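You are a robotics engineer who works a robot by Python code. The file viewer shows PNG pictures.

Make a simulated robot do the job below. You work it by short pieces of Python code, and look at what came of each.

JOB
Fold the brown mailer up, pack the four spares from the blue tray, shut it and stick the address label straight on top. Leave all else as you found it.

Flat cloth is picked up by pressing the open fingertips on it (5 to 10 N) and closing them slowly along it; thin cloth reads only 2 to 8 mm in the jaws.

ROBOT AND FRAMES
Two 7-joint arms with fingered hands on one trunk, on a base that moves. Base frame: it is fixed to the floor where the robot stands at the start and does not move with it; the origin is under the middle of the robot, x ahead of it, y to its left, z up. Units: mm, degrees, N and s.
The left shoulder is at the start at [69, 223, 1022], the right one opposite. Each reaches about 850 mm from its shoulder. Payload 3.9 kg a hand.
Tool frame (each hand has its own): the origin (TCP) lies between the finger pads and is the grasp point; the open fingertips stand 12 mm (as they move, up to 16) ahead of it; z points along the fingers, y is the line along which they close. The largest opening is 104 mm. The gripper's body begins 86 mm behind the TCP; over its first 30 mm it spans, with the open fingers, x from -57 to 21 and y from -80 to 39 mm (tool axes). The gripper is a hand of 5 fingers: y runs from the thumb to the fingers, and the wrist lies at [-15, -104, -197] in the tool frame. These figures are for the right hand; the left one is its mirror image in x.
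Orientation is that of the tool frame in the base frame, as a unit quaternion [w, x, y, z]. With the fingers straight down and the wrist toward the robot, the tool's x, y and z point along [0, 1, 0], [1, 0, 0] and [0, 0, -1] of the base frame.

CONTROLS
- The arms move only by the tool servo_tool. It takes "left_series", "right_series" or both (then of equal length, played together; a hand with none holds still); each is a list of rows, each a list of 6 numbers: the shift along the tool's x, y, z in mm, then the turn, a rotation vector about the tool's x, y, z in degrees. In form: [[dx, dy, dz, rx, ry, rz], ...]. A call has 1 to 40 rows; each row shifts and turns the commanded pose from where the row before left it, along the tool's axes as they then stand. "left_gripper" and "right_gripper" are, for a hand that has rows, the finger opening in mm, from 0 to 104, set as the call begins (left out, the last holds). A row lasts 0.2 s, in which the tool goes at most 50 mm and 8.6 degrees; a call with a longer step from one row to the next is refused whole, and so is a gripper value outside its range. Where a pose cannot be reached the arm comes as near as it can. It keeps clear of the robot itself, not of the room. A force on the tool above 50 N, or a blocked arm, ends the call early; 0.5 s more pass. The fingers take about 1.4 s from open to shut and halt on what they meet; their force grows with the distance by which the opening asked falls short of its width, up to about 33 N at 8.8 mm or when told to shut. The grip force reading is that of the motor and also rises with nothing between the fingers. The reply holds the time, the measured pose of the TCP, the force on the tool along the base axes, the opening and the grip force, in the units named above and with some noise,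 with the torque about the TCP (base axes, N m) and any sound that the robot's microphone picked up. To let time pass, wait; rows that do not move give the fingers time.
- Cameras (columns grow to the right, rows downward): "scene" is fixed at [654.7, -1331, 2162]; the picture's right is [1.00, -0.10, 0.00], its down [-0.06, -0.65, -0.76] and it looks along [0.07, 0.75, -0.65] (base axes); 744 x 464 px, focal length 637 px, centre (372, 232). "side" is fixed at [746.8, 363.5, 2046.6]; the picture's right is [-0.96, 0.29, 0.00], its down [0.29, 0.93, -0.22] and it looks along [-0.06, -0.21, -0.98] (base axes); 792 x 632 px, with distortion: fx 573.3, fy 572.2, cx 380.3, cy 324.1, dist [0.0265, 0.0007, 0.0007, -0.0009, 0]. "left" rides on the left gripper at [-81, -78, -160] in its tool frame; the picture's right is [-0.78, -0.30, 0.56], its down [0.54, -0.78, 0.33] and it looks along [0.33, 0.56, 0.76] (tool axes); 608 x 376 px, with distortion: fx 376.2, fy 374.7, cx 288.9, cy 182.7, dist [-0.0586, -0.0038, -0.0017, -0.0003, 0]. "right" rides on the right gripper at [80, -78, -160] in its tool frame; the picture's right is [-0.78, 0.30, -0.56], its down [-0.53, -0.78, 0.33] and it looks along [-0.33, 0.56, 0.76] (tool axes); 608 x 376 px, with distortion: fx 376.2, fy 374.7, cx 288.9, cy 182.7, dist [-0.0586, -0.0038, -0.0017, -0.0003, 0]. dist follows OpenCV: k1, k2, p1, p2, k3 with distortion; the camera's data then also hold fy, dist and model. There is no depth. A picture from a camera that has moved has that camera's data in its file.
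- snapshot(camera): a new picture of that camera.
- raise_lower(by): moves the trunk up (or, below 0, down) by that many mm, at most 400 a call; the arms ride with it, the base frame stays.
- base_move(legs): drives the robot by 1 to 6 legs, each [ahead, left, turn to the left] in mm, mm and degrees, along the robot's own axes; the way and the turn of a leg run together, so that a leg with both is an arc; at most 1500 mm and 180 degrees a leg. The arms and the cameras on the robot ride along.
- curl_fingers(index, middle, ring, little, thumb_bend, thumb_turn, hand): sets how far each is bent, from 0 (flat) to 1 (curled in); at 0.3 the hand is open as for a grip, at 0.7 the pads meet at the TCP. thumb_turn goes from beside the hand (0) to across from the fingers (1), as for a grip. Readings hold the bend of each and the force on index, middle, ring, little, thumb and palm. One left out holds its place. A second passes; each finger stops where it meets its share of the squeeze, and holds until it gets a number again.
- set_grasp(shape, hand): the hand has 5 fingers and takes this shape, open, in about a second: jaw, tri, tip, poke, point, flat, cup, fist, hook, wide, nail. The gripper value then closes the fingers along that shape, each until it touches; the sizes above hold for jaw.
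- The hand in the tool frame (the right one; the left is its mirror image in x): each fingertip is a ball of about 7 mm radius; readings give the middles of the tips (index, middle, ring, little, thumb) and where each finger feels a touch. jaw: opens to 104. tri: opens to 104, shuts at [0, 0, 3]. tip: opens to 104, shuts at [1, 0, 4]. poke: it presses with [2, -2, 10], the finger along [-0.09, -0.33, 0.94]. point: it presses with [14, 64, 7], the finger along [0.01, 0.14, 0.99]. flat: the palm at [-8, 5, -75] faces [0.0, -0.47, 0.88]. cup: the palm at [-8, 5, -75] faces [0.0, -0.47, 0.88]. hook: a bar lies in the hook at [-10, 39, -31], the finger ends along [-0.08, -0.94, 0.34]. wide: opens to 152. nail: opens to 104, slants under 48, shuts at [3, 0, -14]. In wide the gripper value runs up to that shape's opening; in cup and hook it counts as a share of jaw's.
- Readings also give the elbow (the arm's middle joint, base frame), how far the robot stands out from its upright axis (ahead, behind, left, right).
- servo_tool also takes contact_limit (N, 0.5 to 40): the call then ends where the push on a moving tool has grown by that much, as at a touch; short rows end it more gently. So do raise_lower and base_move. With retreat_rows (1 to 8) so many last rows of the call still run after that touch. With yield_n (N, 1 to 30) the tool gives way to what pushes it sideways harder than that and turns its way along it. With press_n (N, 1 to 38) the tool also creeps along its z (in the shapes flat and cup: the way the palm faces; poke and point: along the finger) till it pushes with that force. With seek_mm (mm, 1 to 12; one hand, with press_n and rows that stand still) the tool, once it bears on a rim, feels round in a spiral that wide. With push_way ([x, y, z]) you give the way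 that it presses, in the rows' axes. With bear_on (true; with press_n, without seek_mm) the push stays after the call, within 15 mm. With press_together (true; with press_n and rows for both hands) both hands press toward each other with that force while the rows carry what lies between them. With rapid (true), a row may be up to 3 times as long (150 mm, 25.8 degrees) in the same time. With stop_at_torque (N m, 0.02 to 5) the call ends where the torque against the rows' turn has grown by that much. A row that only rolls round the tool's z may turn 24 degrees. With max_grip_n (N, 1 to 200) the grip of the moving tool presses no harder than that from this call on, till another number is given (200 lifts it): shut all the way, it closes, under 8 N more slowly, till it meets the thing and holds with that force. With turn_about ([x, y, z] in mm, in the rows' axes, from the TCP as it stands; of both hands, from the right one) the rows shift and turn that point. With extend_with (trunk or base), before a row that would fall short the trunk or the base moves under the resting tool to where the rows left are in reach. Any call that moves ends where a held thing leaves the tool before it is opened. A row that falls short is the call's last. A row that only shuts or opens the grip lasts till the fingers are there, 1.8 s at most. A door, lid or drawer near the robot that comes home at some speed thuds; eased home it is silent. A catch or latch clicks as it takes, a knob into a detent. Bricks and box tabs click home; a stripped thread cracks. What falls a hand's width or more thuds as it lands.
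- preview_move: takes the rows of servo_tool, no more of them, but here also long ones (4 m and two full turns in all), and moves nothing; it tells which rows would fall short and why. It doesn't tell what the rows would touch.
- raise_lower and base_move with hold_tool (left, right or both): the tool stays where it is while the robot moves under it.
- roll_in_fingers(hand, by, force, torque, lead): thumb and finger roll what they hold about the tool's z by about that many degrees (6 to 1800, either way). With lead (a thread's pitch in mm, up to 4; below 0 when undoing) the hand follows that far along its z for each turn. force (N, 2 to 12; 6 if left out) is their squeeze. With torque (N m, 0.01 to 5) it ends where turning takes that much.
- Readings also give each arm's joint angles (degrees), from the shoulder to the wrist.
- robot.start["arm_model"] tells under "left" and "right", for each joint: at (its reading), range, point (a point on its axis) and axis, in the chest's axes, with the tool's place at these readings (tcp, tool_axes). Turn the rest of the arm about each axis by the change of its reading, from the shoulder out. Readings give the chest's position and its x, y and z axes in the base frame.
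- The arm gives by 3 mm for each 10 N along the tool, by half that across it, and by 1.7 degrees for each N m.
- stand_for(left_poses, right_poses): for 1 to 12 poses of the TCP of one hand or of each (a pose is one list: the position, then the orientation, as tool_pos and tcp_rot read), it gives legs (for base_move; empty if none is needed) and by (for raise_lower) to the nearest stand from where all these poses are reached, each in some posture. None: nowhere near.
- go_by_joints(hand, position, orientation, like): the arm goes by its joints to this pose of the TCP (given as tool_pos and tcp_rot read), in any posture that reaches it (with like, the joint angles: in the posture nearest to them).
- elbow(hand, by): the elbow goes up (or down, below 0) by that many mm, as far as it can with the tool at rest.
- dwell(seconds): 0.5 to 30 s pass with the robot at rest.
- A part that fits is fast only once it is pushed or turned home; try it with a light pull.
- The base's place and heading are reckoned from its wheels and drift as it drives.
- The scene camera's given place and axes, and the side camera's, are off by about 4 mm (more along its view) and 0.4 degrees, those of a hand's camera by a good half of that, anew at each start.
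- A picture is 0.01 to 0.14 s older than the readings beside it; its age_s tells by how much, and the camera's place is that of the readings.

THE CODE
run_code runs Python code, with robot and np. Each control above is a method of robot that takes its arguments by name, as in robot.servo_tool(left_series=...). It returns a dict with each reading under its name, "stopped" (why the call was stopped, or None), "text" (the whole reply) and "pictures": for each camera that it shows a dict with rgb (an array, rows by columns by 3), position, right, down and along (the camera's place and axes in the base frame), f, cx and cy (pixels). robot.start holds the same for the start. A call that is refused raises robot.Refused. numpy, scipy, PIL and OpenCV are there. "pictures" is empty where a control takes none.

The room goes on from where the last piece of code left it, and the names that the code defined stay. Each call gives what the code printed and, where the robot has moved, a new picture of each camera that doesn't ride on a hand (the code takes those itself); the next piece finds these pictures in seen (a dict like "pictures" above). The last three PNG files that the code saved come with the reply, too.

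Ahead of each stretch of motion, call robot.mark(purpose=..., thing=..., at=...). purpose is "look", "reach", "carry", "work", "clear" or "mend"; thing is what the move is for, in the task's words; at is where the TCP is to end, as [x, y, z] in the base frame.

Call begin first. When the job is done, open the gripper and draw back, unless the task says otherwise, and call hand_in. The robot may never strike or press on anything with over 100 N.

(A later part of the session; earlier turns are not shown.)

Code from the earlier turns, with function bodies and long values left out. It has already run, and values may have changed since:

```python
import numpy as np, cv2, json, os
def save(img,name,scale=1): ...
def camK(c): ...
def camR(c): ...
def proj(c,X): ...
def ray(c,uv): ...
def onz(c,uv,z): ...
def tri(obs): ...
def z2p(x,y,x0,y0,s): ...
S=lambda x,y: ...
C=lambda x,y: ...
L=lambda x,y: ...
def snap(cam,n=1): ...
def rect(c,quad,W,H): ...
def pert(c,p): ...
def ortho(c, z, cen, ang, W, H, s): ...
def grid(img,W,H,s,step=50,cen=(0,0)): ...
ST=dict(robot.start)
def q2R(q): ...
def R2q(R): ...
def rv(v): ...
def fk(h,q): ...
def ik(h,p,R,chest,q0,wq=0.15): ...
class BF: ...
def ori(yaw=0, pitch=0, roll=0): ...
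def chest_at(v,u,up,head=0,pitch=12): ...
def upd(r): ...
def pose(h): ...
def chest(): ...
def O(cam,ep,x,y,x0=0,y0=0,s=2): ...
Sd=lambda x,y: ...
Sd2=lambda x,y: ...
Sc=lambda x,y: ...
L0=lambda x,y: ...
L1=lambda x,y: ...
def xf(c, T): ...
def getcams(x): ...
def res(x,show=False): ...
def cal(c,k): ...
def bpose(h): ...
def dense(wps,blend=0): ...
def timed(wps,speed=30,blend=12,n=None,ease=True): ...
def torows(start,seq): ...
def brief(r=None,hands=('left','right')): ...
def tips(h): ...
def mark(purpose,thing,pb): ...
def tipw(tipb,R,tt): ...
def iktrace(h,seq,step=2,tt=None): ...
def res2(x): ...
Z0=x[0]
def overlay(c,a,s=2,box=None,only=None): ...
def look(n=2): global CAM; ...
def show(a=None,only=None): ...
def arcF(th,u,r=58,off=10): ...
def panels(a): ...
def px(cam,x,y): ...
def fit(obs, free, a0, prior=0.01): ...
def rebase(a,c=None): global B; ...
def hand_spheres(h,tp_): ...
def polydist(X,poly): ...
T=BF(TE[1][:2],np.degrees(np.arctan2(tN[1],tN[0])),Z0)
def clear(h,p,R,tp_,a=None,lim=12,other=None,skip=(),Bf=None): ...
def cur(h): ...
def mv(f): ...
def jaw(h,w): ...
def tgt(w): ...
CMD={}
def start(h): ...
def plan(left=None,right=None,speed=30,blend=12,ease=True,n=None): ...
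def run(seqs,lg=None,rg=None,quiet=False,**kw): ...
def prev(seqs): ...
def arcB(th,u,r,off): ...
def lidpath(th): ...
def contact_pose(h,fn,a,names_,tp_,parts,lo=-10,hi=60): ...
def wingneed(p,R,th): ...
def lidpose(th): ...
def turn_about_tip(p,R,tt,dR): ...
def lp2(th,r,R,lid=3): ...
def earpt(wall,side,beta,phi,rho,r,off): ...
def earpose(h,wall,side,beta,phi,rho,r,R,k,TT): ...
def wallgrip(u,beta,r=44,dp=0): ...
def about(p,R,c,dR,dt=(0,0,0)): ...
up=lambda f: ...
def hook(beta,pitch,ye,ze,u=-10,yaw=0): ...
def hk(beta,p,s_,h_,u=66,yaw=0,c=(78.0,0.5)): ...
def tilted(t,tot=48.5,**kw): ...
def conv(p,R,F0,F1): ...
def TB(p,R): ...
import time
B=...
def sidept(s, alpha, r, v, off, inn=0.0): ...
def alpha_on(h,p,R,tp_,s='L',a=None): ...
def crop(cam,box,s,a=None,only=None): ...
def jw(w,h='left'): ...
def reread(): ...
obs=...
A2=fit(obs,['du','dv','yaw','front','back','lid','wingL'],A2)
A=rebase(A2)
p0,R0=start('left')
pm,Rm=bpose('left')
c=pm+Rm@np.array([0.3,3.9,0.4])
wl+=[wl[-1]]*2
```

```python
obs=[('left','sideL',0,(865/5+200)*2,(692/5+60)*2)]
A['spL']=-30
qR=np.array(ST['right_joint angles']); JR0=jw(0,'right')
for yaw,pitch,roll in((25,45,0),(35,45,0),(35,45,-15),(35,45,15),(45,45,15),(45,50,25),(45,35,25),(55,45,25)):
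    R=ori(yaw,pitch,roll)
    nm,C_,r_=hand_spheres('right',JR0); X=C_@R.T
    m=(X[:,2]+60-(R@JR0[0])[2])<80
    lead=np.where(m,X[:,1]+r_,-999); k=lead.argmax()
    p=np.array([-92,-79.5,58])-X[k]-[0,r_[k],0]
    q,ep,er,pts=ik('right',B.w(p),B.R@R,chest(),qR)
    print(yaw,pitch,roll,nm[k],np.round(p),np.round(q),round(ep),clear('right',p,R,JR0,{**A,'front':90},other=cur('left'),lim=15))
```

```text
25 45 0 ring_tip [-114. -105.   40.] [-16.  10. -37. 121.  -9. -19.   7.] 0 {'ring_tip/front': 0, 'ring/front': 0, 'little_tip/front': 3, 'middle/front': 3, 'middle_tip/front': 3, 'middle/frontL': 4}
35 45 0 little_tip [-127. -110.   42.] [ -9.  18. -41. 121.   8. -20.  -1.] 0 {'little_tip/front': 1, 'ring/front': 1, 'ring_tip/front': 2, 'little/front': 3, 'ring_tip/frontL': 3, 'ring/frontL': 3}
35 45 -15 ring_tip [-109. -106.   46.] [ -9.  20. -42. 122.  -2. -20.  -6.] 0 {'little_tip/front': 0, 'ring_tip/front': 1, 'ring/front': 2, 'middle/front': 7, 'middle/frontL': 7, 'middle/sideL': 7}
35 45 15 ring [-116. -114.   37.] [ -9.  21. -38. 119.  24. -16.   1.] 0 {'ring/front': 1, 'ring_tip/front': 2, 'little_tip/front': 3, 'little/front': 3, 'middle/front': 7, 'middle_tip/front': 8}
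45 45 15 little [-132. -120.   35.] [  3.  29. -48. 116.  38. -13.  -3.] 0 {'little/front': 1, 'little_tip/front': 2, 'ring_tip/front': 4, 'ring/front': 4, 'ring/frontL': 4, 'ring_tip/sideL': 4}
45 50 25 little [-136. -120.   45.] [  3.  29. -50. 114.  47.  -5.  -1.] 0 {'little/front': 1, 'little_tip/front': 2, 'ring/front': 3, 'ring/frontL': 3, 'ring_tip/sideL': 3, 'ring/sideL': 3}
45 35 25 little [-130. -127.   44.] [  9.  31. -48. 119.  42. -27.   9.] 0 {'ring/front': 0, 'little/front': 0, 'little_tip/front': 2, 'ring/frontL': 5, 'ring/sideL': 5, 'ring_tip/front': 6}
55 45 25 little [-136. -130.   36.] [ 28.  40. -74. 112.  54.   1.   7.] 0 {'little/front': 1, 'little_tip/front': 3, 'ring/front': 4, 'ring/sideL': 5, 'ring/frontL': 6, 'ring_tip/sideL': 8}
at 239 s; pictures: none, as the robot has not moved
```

```python
mark('clear','lid of the mailer',bpose('right')[0])
r=upd(robot.set_grasp(shape='jaw',hand='right')); brief(r); CMD.pop('right',None)
p0,R0=bpose('right')
Rp=ori(12,48)
nm,C_,r_=hand_spheres('right',JR0); X=C_@Rp.T; lead=np.where(X[:,2]<35,X[:,1]+r_,-999); k=lead.argmax(); print(nm[k])
pw=np.array([-98,-79.5,56])-X[k]; pw[1]=-78.5-lead[k]; pw[0]=-100-(Rp@JR0[0])[0]
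print(pw,JR0@Rp.T+pw)
wr=[(p0+[0,0,72],R0),(np.array([0,-50,300.]),ori(34,5)),(np.array([-45,-135,150.]),ori(20,32)),(pw+[0,-26,6],Rp),(pw+[0,-12,0],Rp)]
sr=plan(right=wr,speed=42,blend=25)['right']; print(len(sr))
q=np.array(ST['right_joint angles'])
for i,(p,R) in enumerate(sr):
    q,ep,er,pts=ik('right',B.w(p),B.R@R,chest(),q)
    print(np.round(p),np.round(q),clear('right',p,R,jw(max(0,104-15*i),'right'),{**A,'lid':2,'tuck':0},other=cur('left'),lim=15))
prev({'right':sr})
time.sleep(0.3); look(); show(A)
```

```text
# left_touch: [[-7.3, 12.7, 3.5], [11.7, 11.9, 4.1], [26.5, 10.6, -0.5], -, [-0.3, 1.7, -0.2]]
  # stops so far: 1, the hardest at 52 N
left p [-125.2  -33.1   17.4] F [-0.2 -1.4  0.3] w 13.4 ff [13.9, 7.4, 3.0, 0.1, 24.1, 0.0] q [ 48.  28. -58.  99.  64. -82. -27.]
right p [ -8.   47.9 254. ] F [ 1.1  0.8 -0.9] w 92.4 ff [0.3, 0.1, 0.1, 0.0, 0.0, 0.0] q [ 72.  24. -51. 100.  60. -86.  11.]
middle
[-92.5 -99.8  28.4] [[-100.   -93.6   30.9]
 [ -83.4  -90.    30.9]
 [ -67.2  -89.    34.3]
 [ -51.   -93.2   43.9]
 [ -91.9 -102.9   20.5]]
14
[ -8.  48. 268.] [ 85.  29. -67. 100.  70. -75.  16.] {'index/tuck': -9, 'index_tip/tuck': -3, 'middle/tuck': 14}
[ -8.  46. 296.] [ 93.  30. -73.  98.  77. -72.  18.] {'index_tip/tuck': -2, 'index/tuck': 7, 'middle_tip/tuck': 8}
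[ -7.  31. 317.] [ 98.  32. -76. 101.  81. -71.  21.] {'middle_tip/tuck': 7, 'index_tip/tuck': 13, 'ring_tip/tuck': 14}
[ -4.  -3. 312.] [ 99.  37. -77. 110.  81. -69.  28.] {}
[ -3. -39. 298.] [ 98.  42. -78. 120.  78. -68.  37.] {}
[ -9. -65. 272.] [ 94.  46. -78. 130.  66. -66.  48.] {}
[-18. -85. 239.] [ 85.  47. -79. 139.  48. -68.  60.] {}
[ -29. -104.  205.] [ 65.  44. -71. 144.  30. -75.  60.] {}
[ -39. -122.  171.] [ 17.  21. -39. 144.  11. -79.  23.] {}
[ -51. -132.  135.] [-13.   8. -33. 144.  -5. -56.   3.] {}
[ -66. -131.   99.] [-15.  16. -41. 139. -24. -43.  23.] {}
[ -81. -127.   62.] [-16.  18. -46. 129. -48. -34.  46.] {}
[ -90. -118.   38.] [-11.  20. -52. 122. -65. -35.  66.] {'ring_tip/front': 11, 'ring/front': 11, 'middle/front': 11, 'middle_tip/front': 11}
[ -93. -112.   28.] [ -7.  22. -56. 118. -69. -38.  74.] {'middle/front': 6, 'ring_tip/front': 7, 'ring/front': 7, 'middle_tip/front': 7, 'little_tip/front': 15}
right hand would fall short: row 8, 9, 10, 11, 12, 13 (row 8: joint 4 at its end (1 is at the shoulder); short by 16.0 mm and 3.0 degrees; another posture of the arm reaches the last pose; with extend_with the robot looks for a place from which the rows are in reach)
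at 242 s; pictures: scene, side, a.png, b.png, c.png
```

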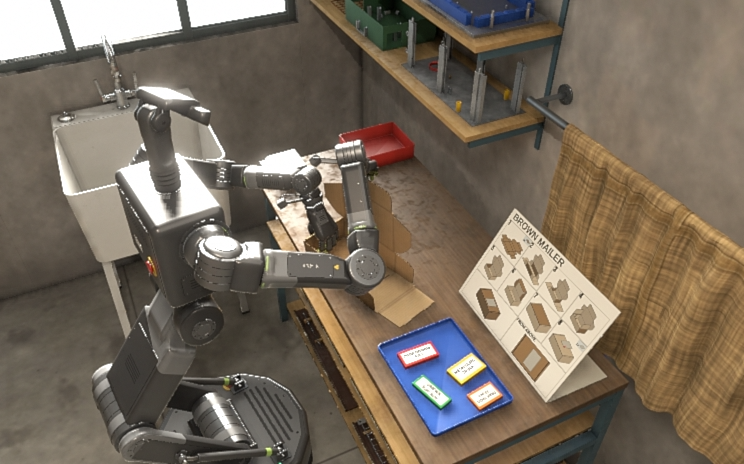

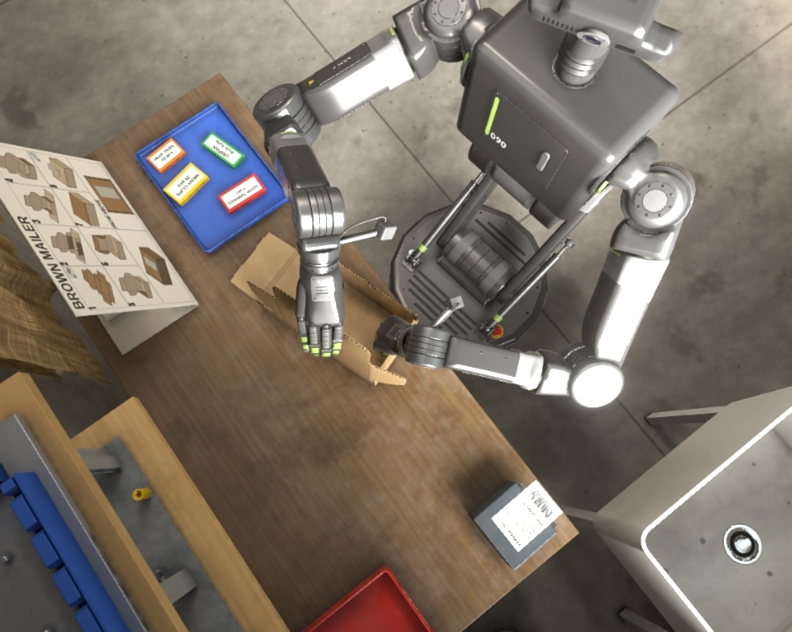

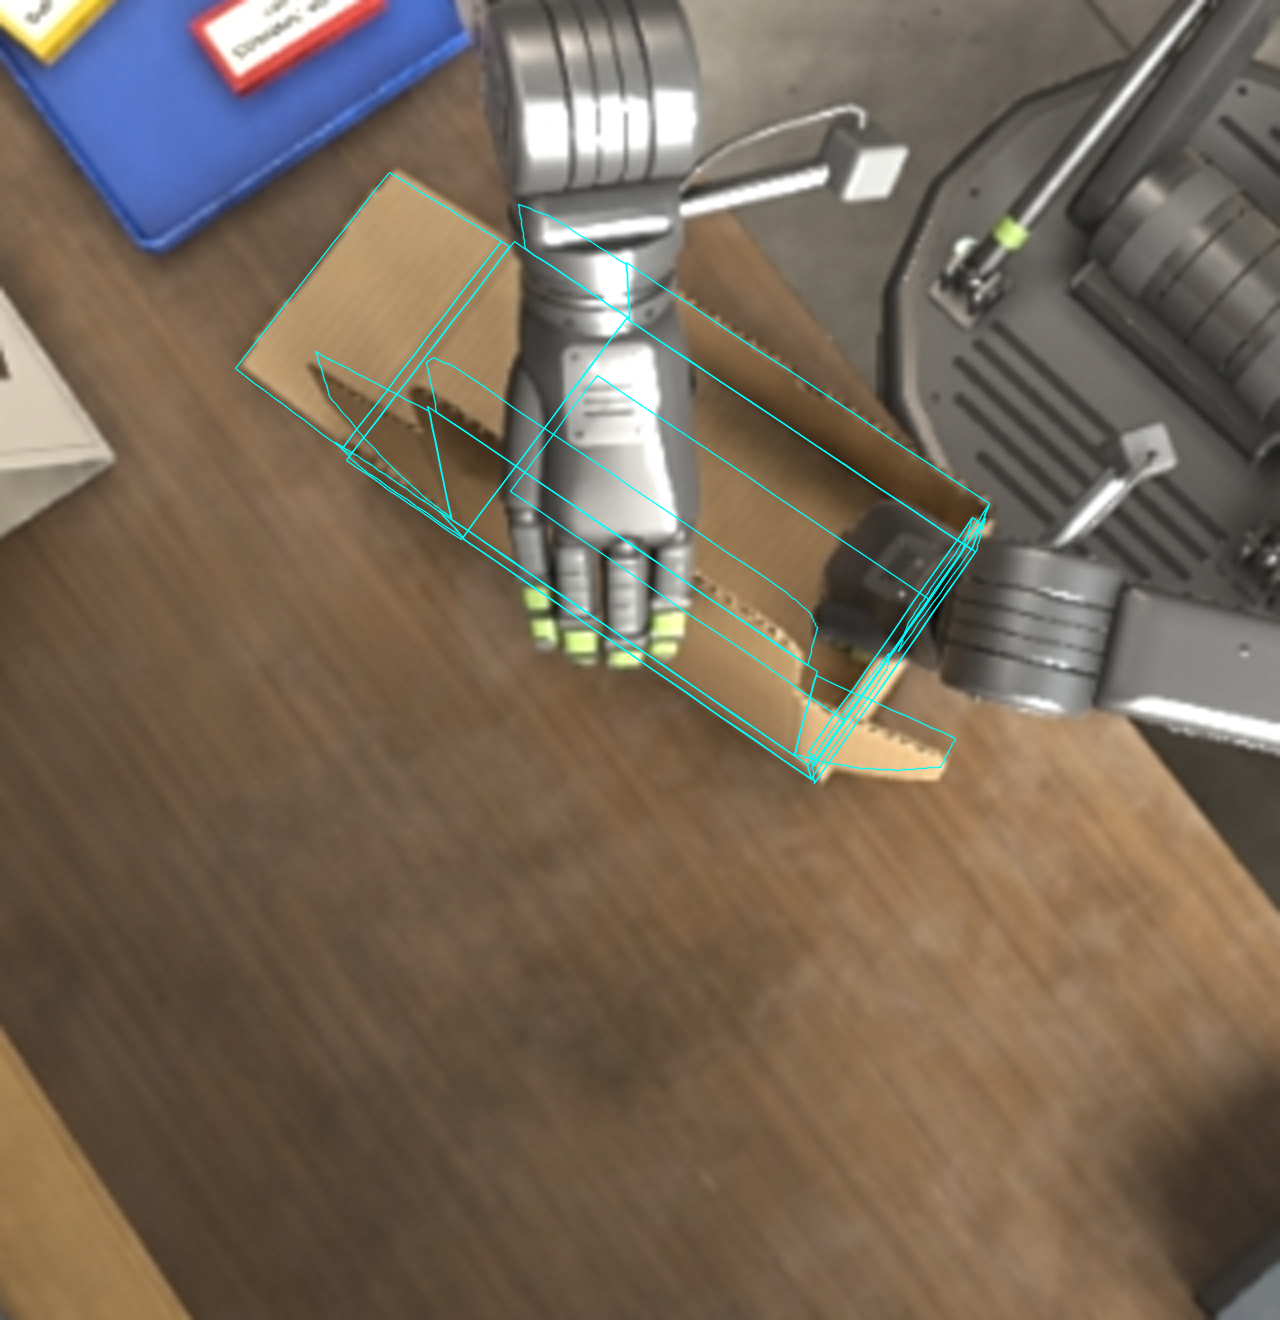

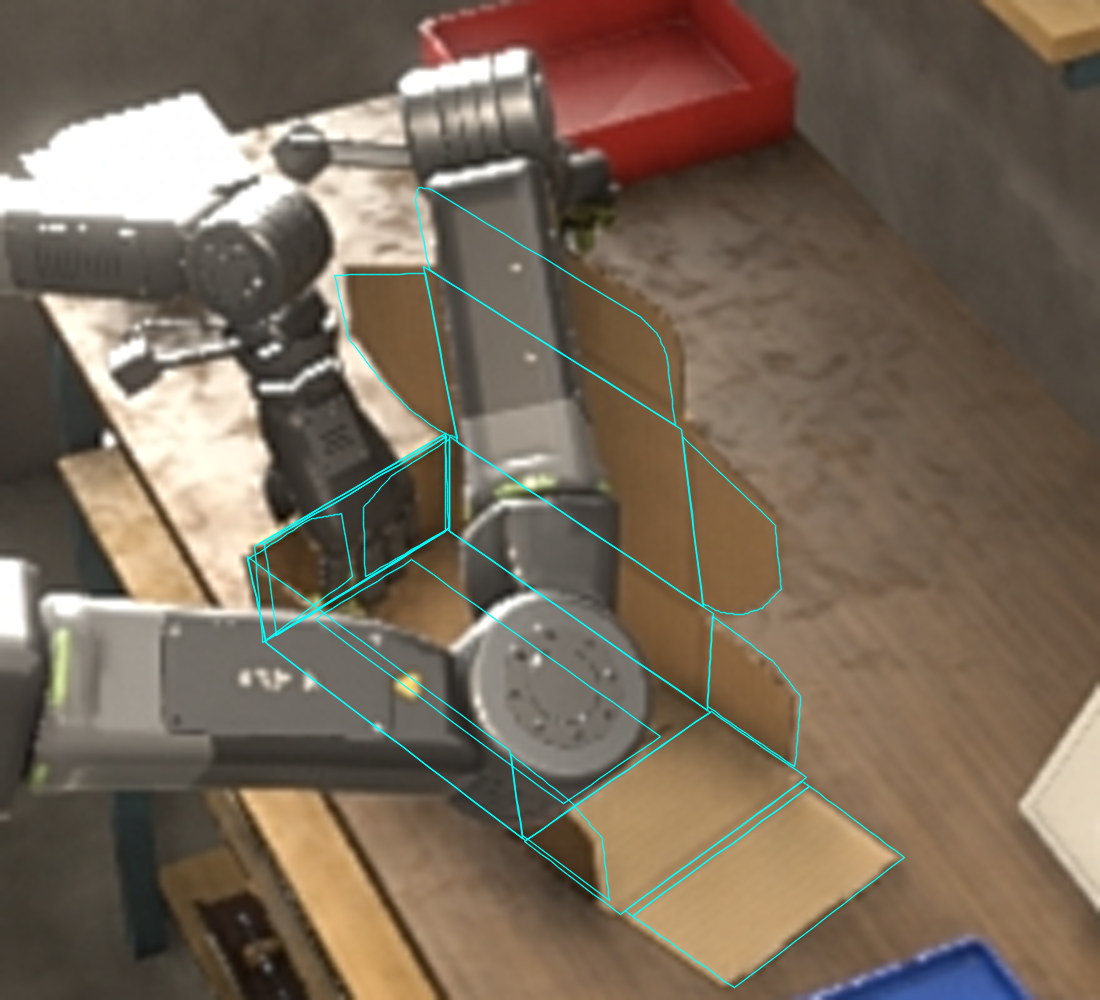

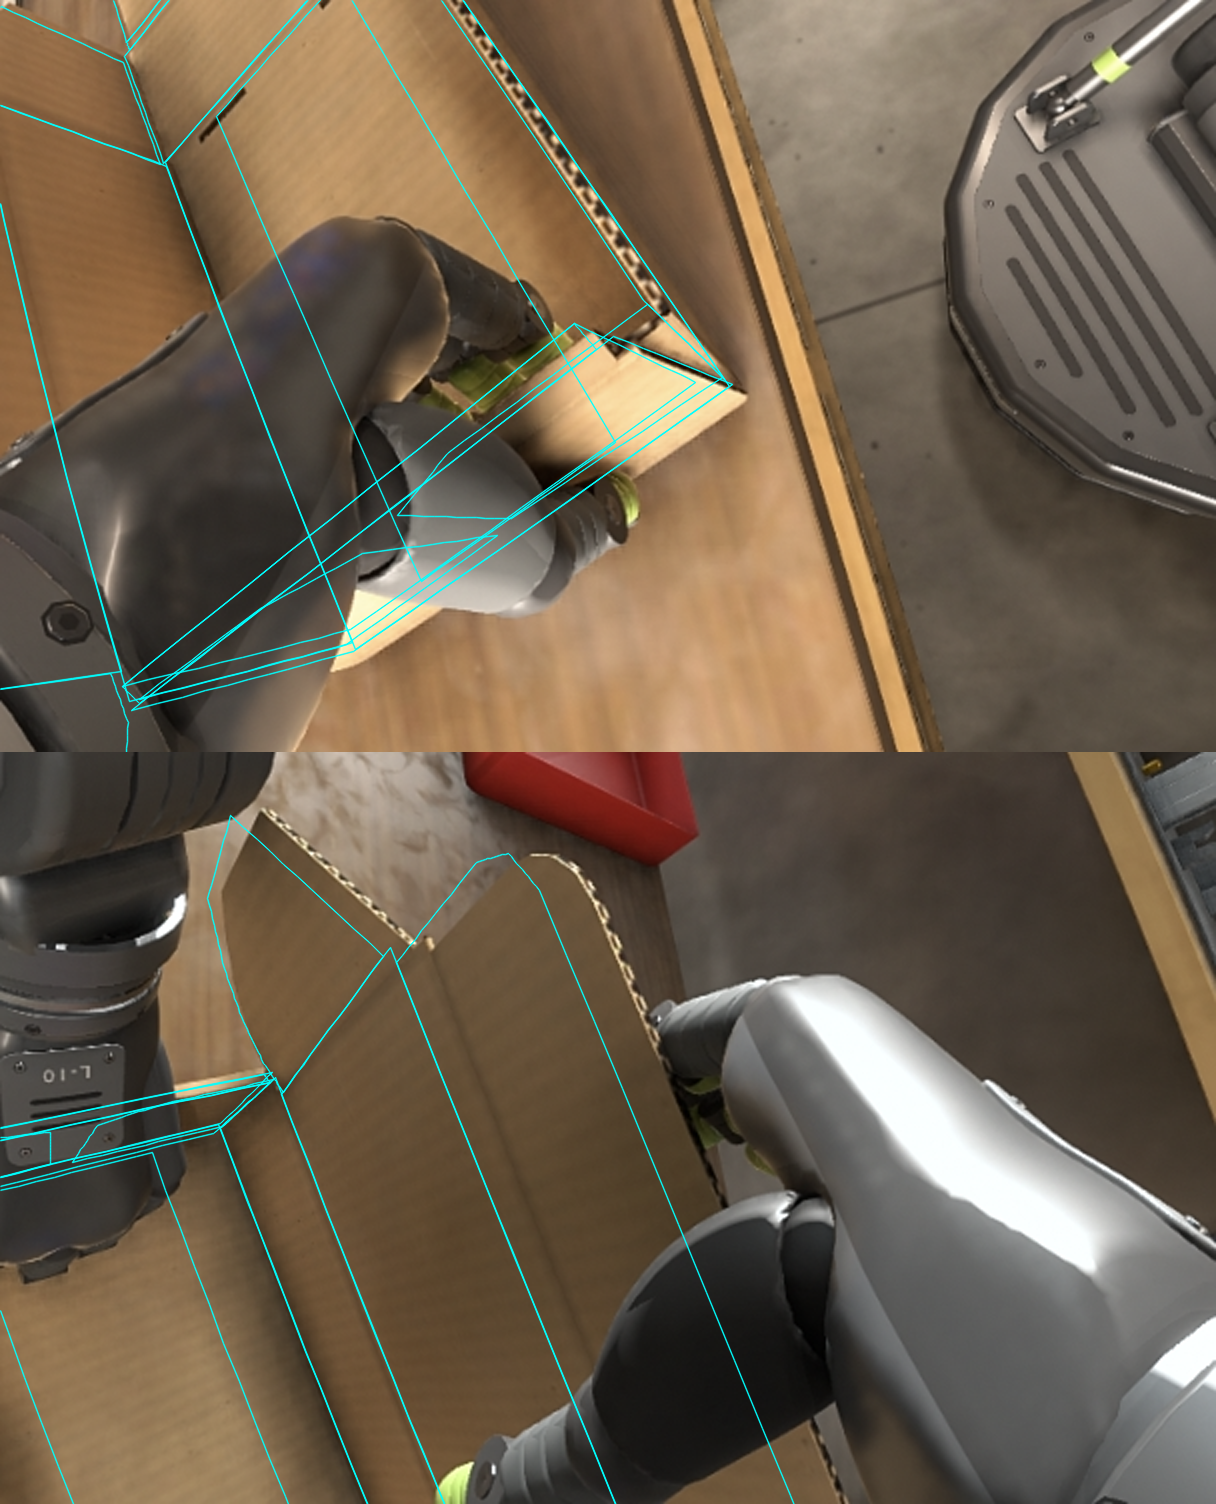

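```python
A.update(lid=3,spL=-30)
Bn=BF(T.w([545,175,0])[:2],T.ang+6,Z0)
pl,Rl=start('left')
def slide(p,R,Bn,n=6):
    out=[]
    for t in np.linspace(0,1,n+1)[1:]:
        F=BF((B.o*(1-t)+Bn.o*t)[:2],B.ang*(1-t)+Bn.ang*t,Z0); out.append(conv(p,R,F,B))
    return out
sl=plan(left=slide(pl+[0,0,0.5],Rl,Bn),n=9,blend=3)['left']
Rp=ori(25,42)
X=C_@Rp.T; lead=np.where(X[:,2]<35,X[:,1]+r_,-999); k=lead.argmax(); print(nm[k],X[k])
pw=np.array([-88,-78.5-r_[k],58])-X[k]; print(pw,np.round(JR0@Rp.T+pw))
p0,R0=bpose('right')
wr=[(p0+[0,-3,68],R0),(np.array([-5,-10,300.]),ori(34,8)),conv(np.array([-60,-125,150.]),ori(30,28),Bn,B),conv(pw+[0,-26,8],Rp,Bn,B),conv(pw+[0,-16,0],Rp,Bn,B)]
sr=plan(right=wr,speed=36,blend=25)['right']
sl=[(pl,Rl)]*3+sl; sl+=[sl[-1]]*(len(sr)-len(sl)); print(len(sr),len(sl))
q=np.array(ST['right_joint angles']); q2=np.array(ST['left_joint angles'])
for i,((p,R),(p2,R2)) in enumerate(zip(sr,sl)):
    q,ep,er,pts=ik('right',B.w(p),B.R@R,chest(),q); q2,_,_,_=ik('left',B.w(p2),B.R@R2,chest(),q2)
    dR=R2@Rl.T; a={**A,'du':(p2-dR@pl)[0],'dv':(p2-dR@pl)[1],'yaw':np.degrees(np.arctan2(dR[1,0],dR[0,0]))}
    print(np.round(p),np.round(q),np.round(q2),clear('right',p,R,jw(max(0,104-15*i),'right'),a,other=('left',p2,R2,np.array(ST['left_fingertips'])),lim=15))
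prev({'left':sl,'right':sr})
```

```text
ring [21.3 19.3 29. ]
[-109.3 -107.3   29. ] [[-118. -103.   31.]
 [-103.  -95.   31.]
 [ -87.  -90.   34.]
 [ -71.  -90.   45.]
 [-108. -111.   21.]]
15 15
[ -8.  47. 266.] [ 84.  29. -67. 100.  70. -75.  16.] [ 57.  31. -70.  98.  71. -74. -24.] {'index/tuck': -6, 'index_tip/tuck': 0}
[ -8.  45. 291.] [ 93.  31. -73.  99.  76. -72.  18.] [ 61.  32. -76.  98.  73. -70. -22.] {'index_tip/tuck': -2, 'index/tuck': 3, 'middle_tip/tuck': 10}
[ -7.  33. 310.] [ 97.  33. -76. 102.  80. -70.  21.] [ 62.  33. -78.  98.  75. -68. -22.] {'middle_tip/tuck': 1, 'index_tip/tuck': 4, 'ring_tip/tuck': 11}
[ -8.   9. 305.] [ 96.  37. -76. 109.  77. -67.  29.] [ 63.  33. -79.  97.  76. -68. -23.] {}
[-19.  -9. 286.] [ 93.  39. -77. 117.  69. -65.  40.] [ 64.  33. -79.  95.  78. -68. -27.] {}
[-41. -16. 261.] [ 89.  37. -78. 122.  57. -65.  50.] [ 65.  33. -79.  92.  81. -68. -33.] {}
[-64. -20. 235.] [ 85.  34. -80. 125.  44. -68.  60.] [ 65.  33. -79.  89.  83. -69. -38.] {}
[-88. -24. 209.] [ 79.  29. -82. 127.  30. -72.  67.] [ 66.  33. -78.  85.  85. -70. -43.] {}
[-111.  -27.  183.] [ 71.  24. -84. 127.  17. -77.  71.] [ 66.  33. -78.  82.  87. -71. -48.] {}
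[-133.  -31.  155.] [ 60.  19. -82. 125.   4. -80.  70.] [ 67.  32. -78.  78.  89. -72. -53.] {}
[-151.  -32.  125.] [ 46.  15. -78. 121. -11. -78.  64.] [ 67.  31. -77.  75.  90. -73. -57.] {}
[-166.  -31.   93.] [ 34.  12. -75. 116. -25. -70.  61.] [ 68.  31. -77.  73.  90. -73. -59.] {}
[-179.  -29.   61.] [ 26.  10. -74. 109. -37. -63.  64.] [ 68.  31. -77.  73.  90. -73. -59.] {}
[-186.  -24.   39.] [ 22.   8. -73. 103. -45. -58.  68.] [ 68.  31. -77.  73.  90. -73. -59.] {'ring/front': 11, 'ring_tip/front': 12, 'middle/front': 15}
[-189.  -20.   29.] [ 21.   7. -72. 100. -48. -56.  71.] [ 68.  31. -77.  73.  90. -73. -59.] {'ring_tip/front': 10, 'ring/front': 10, 'middle/front': 13, 'little/front': 14, 'middle_tip/front': 14, 'little_tip/front': 15}
every row is in reach
at 244 s; pictures: scene, side
```

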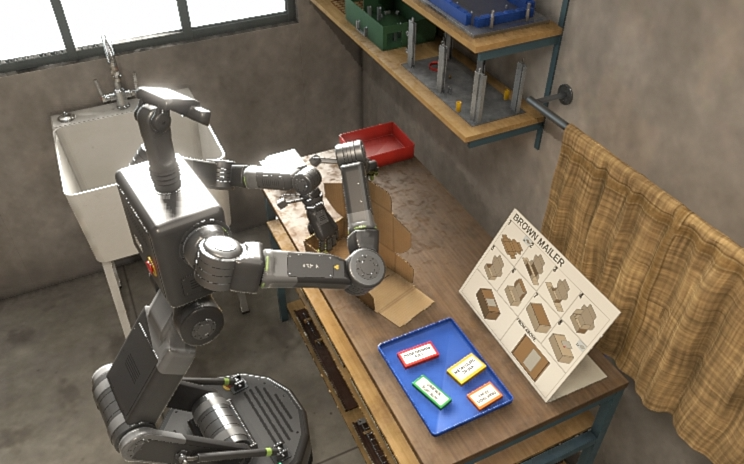

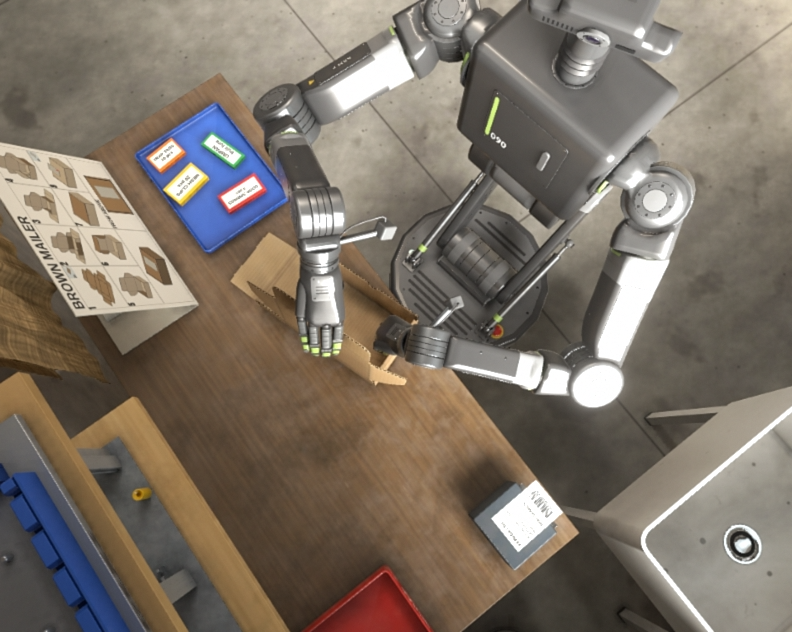

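```python
Rp=ori(22,50)
X=C_@Rp.T; lead=np.where(X[:,2]<35,X[:,1]+r_,-999); k=lead.argmax(); print(nm[k],X[k])
pw=np.array([-86,-78.5-lead[k],46.]); pw[0]=-102-(Rp@JR0[1])[0]; print(pw,np.round(JR0@Rp.T+pw))
wr=[(p0+[0,3,78],R0),(np.array([-5,-10,310.]),ori(34,8)),conv(np.array([-60,-125,150.]),ori(28,32),Bn,B),conv(pw+[0,-28,8],Rp,Bn,B),conv(pw+[0,-16,0],Rp,Bn,B)]
sr=plan(right=wr,n=15,blend=18)['right']
if prev({'left':sl,'right':sr}):
    mark('mend','front wall of the mailer',sr[-1][0])
    r=run({'left':sl,'right':sr},rg=0); B=Bn
    time.sleep(0.3); look(); SB=(220,240,540,570); show(A)
```

```text
ring [23.8 14.3 29.9]
[-109.4 -102.3   46. ] [[-118.  -98.   49.]
 [-102.  -91.   49.]
 [ -86.  -87.   52.]
 [ -69.  -89.   61.]
 [-108. -105.   38.]]
every row is in reach
left off aim by [-2.8 -2.8  1.6]
right off aim by [ 1.5  2.3 -1.6]
  # left_touch: [[-4.8, 11.9, 3.3], [9.9, 11.3, 5.2], [27.1, 8.4, -0.3], -, [-0.1, 2.2, 0.7]]
  # left joints allow a turn about the tool's z of: [110.0, -140.0]
  # right joints allow a turn about the tool's z of: [40.0, -140.0]
  # stops so far: 1, the hardest at 52 N
left p [-184.    69.7   17.6] F [-0.3 -0.5  0.1] w 11.4 ff [14.2, 7.6, 2.0, 0.0, 24.0, 0.0] q [ 56.  27. -56.  74.  75. -85. -60.]
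right p [-186.2  -12.6   44.4] F [-0.4  0.6 -0.9] w 25.7 ff [0.0, 0.0, 0.0, 0.0, 0.1, 0.0] q [ 29.   9. -83.  98. -56. -64.  85.]
at 252 s; pictures: scene, side, a.png, b.png, c.png
```

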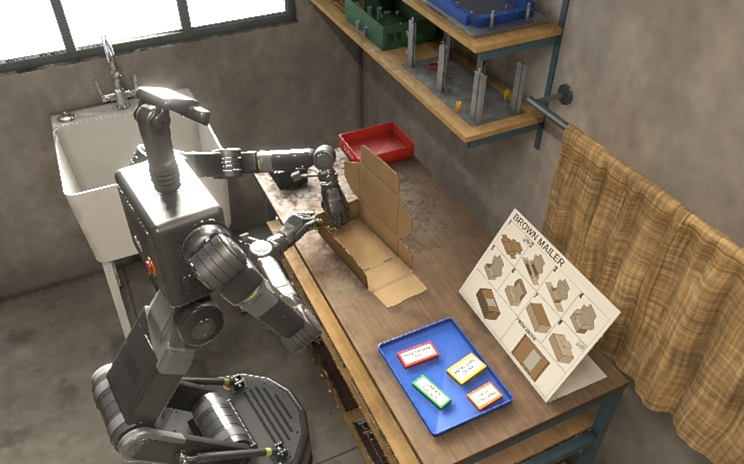

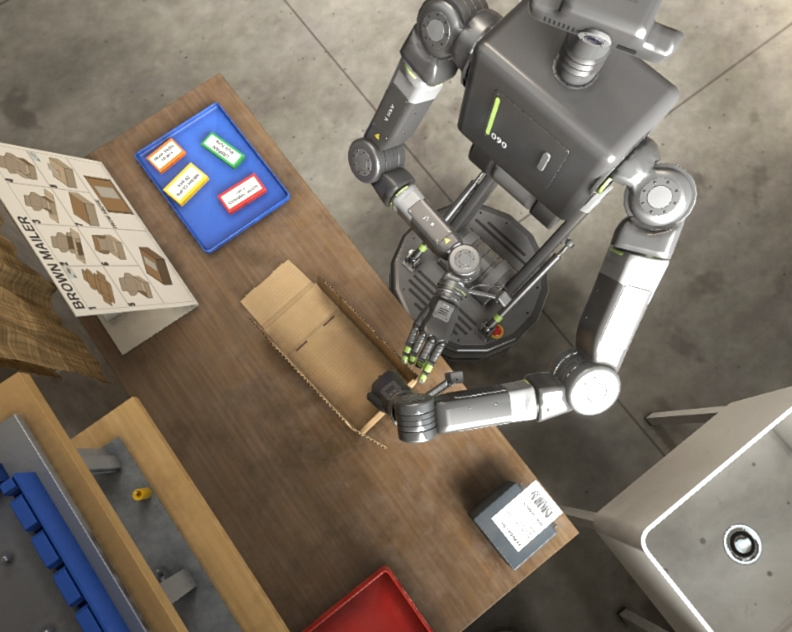

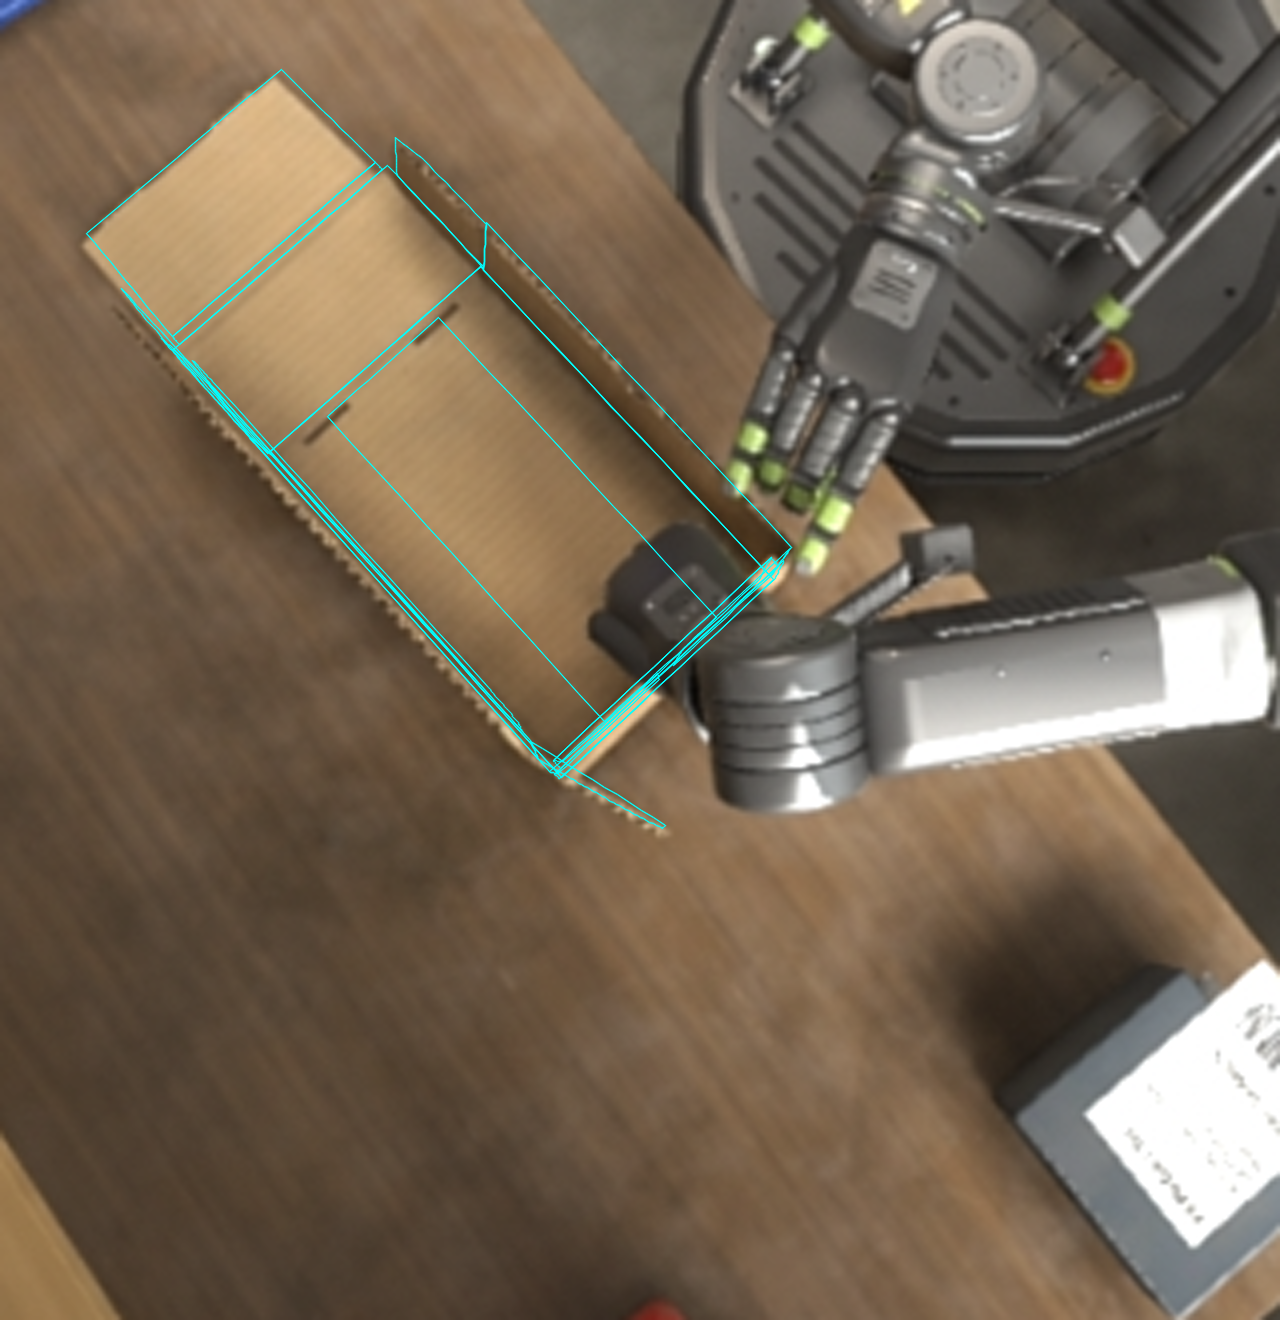

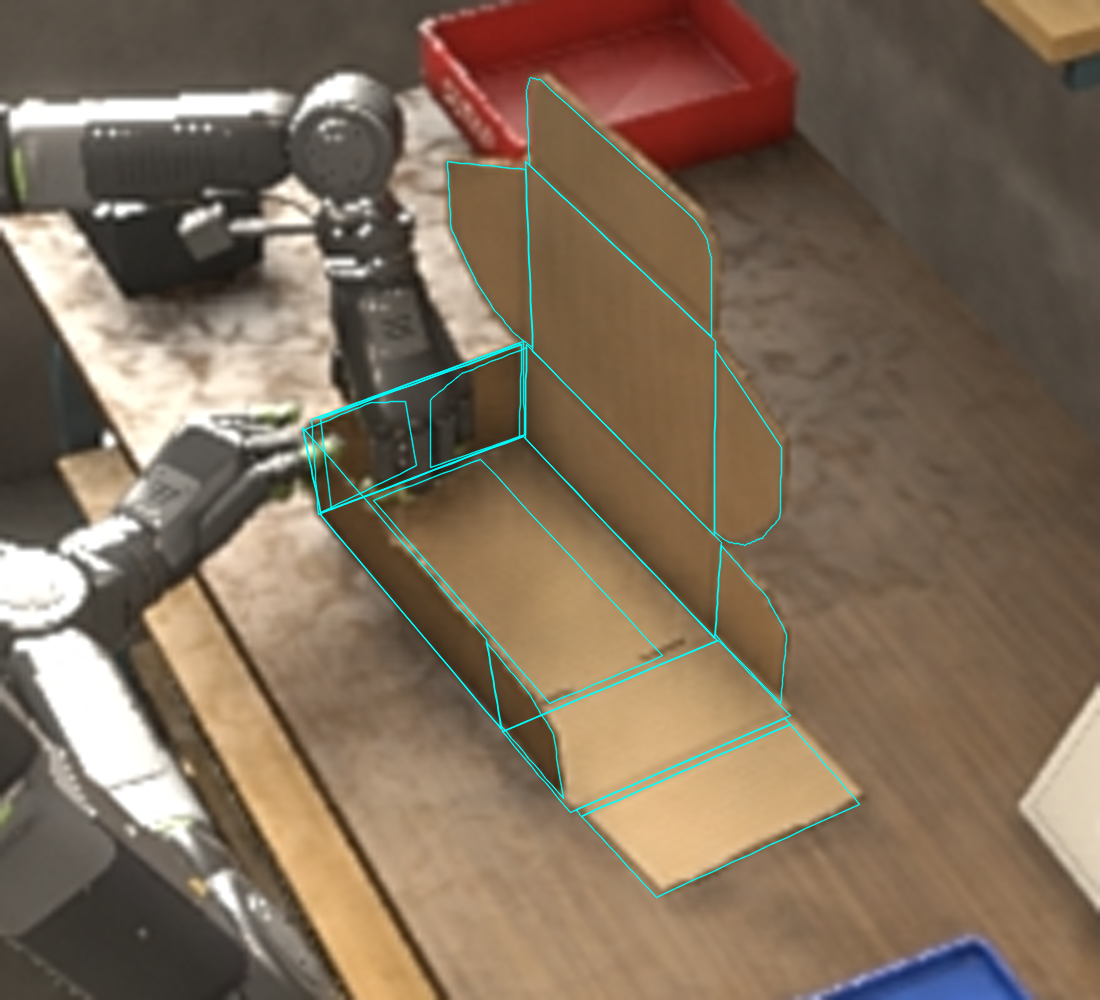

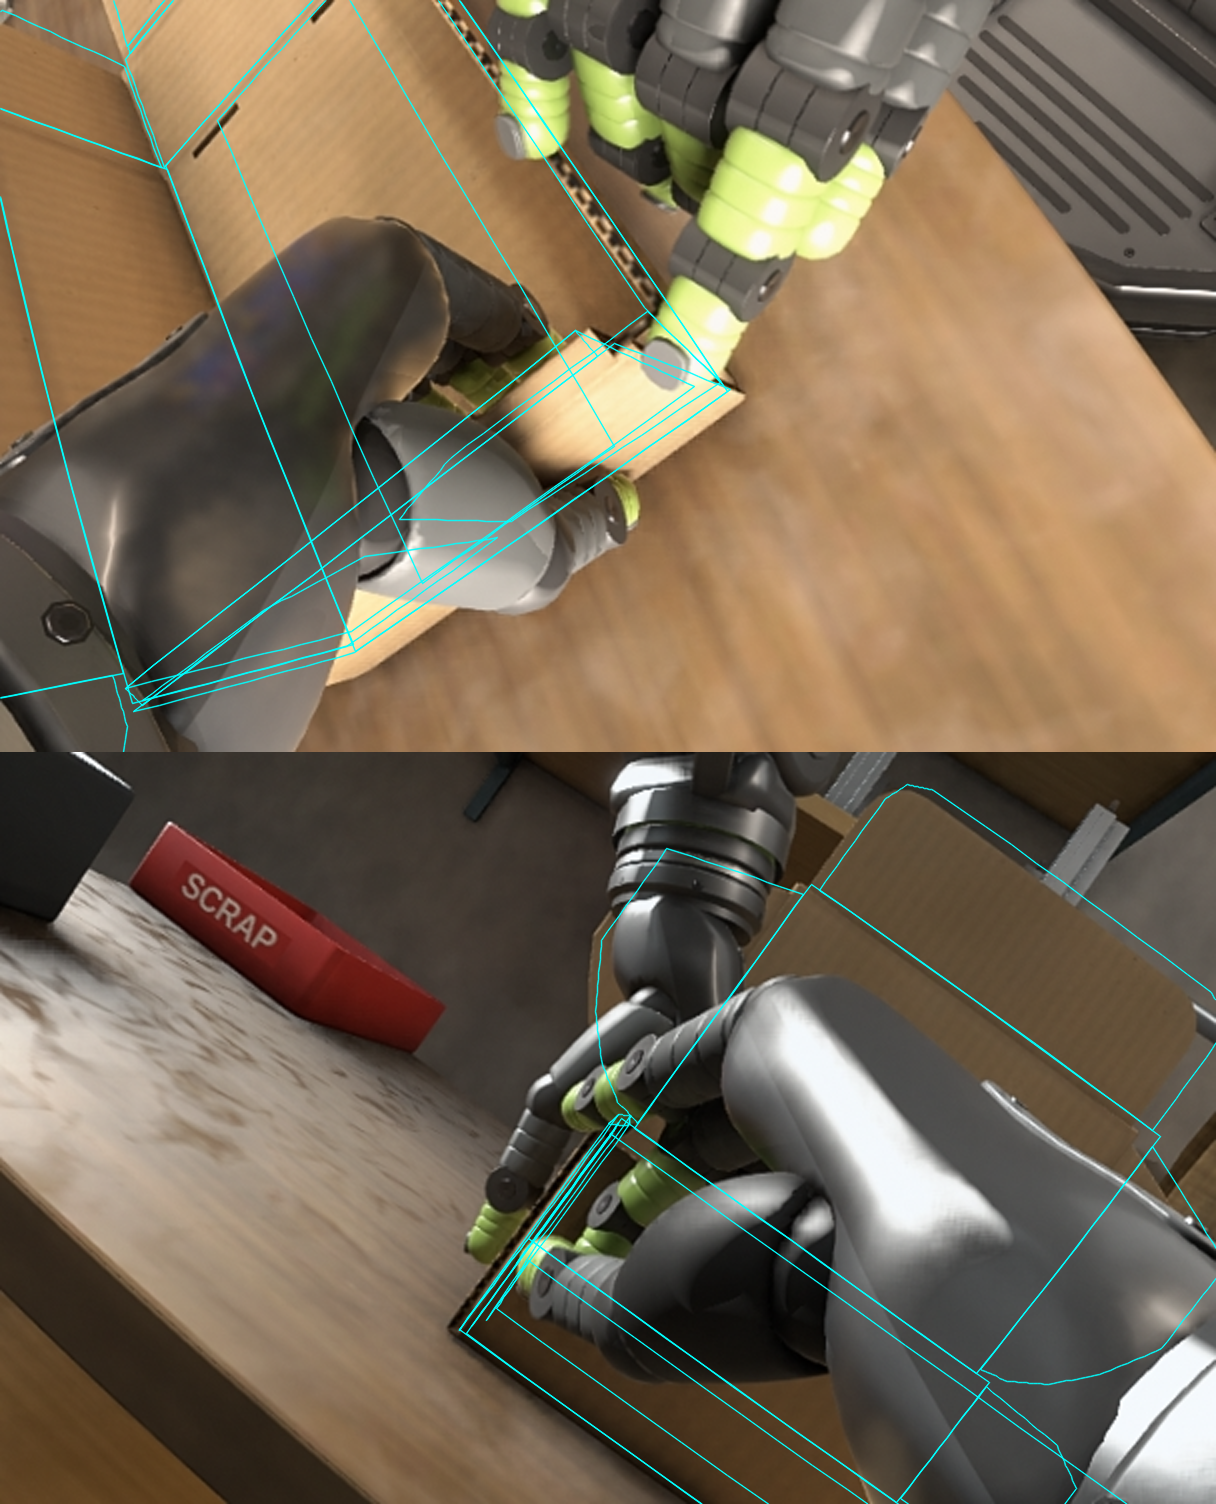

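```python
obs=[('side','inR',2,83,243),('side','inR',1,279,73),('side','slots',2,327,423),('side','slots',1,436,323),('scene','inR',2,864,797),('scene','slots',2,662,649),('left','slots',2,216,130),('side','front',3,789,553),('side','wingL',5,668,832),('side','frontR',2,392,141),('side','slots',2,327,423),('scene','lid',3,530,158)]
A2=fit(obs,['du','dv','yaw','front','lid'],A); A=rebase(A2)
print(tips('right')); print(ST['right_bend']); print(tips('left'))
print(clear(*cur('right'),A,other=cur('left'),lim=25))
```

```text
{'front': 84.3, 'du': -2.7, 'dv': 2.0, 'yaw': 0.4, 'back': 88.5, 'lid': 2.4, 'frontL': 90, 'frontR': 0, 'rx': 0, 'dz': 0, 'wingL': 16.8, 'backL': 90, 'ry': 0, 'sideL': 90, 'sideR': 0, 'inL': 180, 'spL': -30}
res [0.4 0.9 0.2 0.4 0.4 0.5 0.8 0.5 0.4 1.  0.2 0.8]
frame [754.9 185.8 823.7] 26.5
[[-126.   -84.4   82. ]
 [ -98.6 -107.6   44.8]
 [ -82.5 -104.1   45.5]
 [ -72.7  -85.3   85.2]
 [-105.7 -120.1   36.3]]
[0.33, 0.71, 0.71, 0.44, 0.69, 1.0]
[[-107.6  -42.    11.6]
 [-107.2  -26.3   10.1]
 [-107.    -9.9   15.2]
 [-100.2    4.3   24.4]
 [-125.6  -36.9   16. ]]
{'little_tip/front': -1, 'index_tip/sideL': 2, 'index_tip/front': 3, 'index_tip/frontL': 4, 'index_tip/spineL': 5, 'index_tip/inL': 9}
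at 252 s; pictures: none, as the robot has not moved
```

```python
p,R=start('right')
sr=[(p+[-2,0,3],R),(p+[-4,0,6],R),(p+[-4,3,8],R),(p+[-4,8,8],R),(p+[-4,12,8],R),(p+[-4,16,8],R),(p+[-4,19,8],R),(p+[-4,21.5,8],R)]
mark('mend','front wall of the mailer',sr[-1][0])
r=run({'right':sr},rg=6,contact_limit=12); brief(None,['left']); print(tips('right'),ST['right_bend'])
time.sleep(0.2); look(4); A['front']=90; show(A)
save(crop('left',(200,60,420,290),5),'b.png')
```

```text
right off aim by [-2.4 -7.8  4.1]
STOPPED: stopped in row 8 (right hand): the force on the tool changed by as much as was asked; the commanded pose now lies on the row's line, as far along as the tool got
  # left_touch: [[-5.4, 10.8, 2.9], [10.9, 11.0, 4.3], [27.5, 7.9, -0.4], -, [1.3, 2.7, 1.3]]
  # right_touch: [-, -, [-30.4, 24.0, -4.1], -, -]
  # right joints allow a turn about the tool's z of: [40.0, -130.0]
  # stops so far: 1, the hardest at 52 N
  # stopped in row 8 (right hand): the force on the tool changed by as much as was asked; the commanded pose now lies on the row's line, as far along as the tool got
right p [-112.9 -103.3   56.5] F [ 0.9 -2.6  1.5] w 7.5 ff [0.0, 0.0, 3.5, 0.1, 0.0, 0.0] q [ 30.   7. -81.  97. -56. -64.  84.]
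left p [-123.8  -32.8   19.1] F [-0.1  3.4 -2. ] w 11.3 ff [14.9, 6.6, 2.0, 0.0, 23.7, 0.1] q [ 56.  27. -55.  73.  76. -85. -60.]
[[-121.   -95.8   65.2]
 [-103.5  -97.2   58.4]
 [ -89.7  -88.2   65.3]
 [ -74.   -86.9   78.5]
 [-115.  -101.6   65.4]] [0.67, 0.72, 0.69, 0.64, 0.77, 1.0]
at 254 s; pictures: scene, side, a.png, c.png, b.png
```

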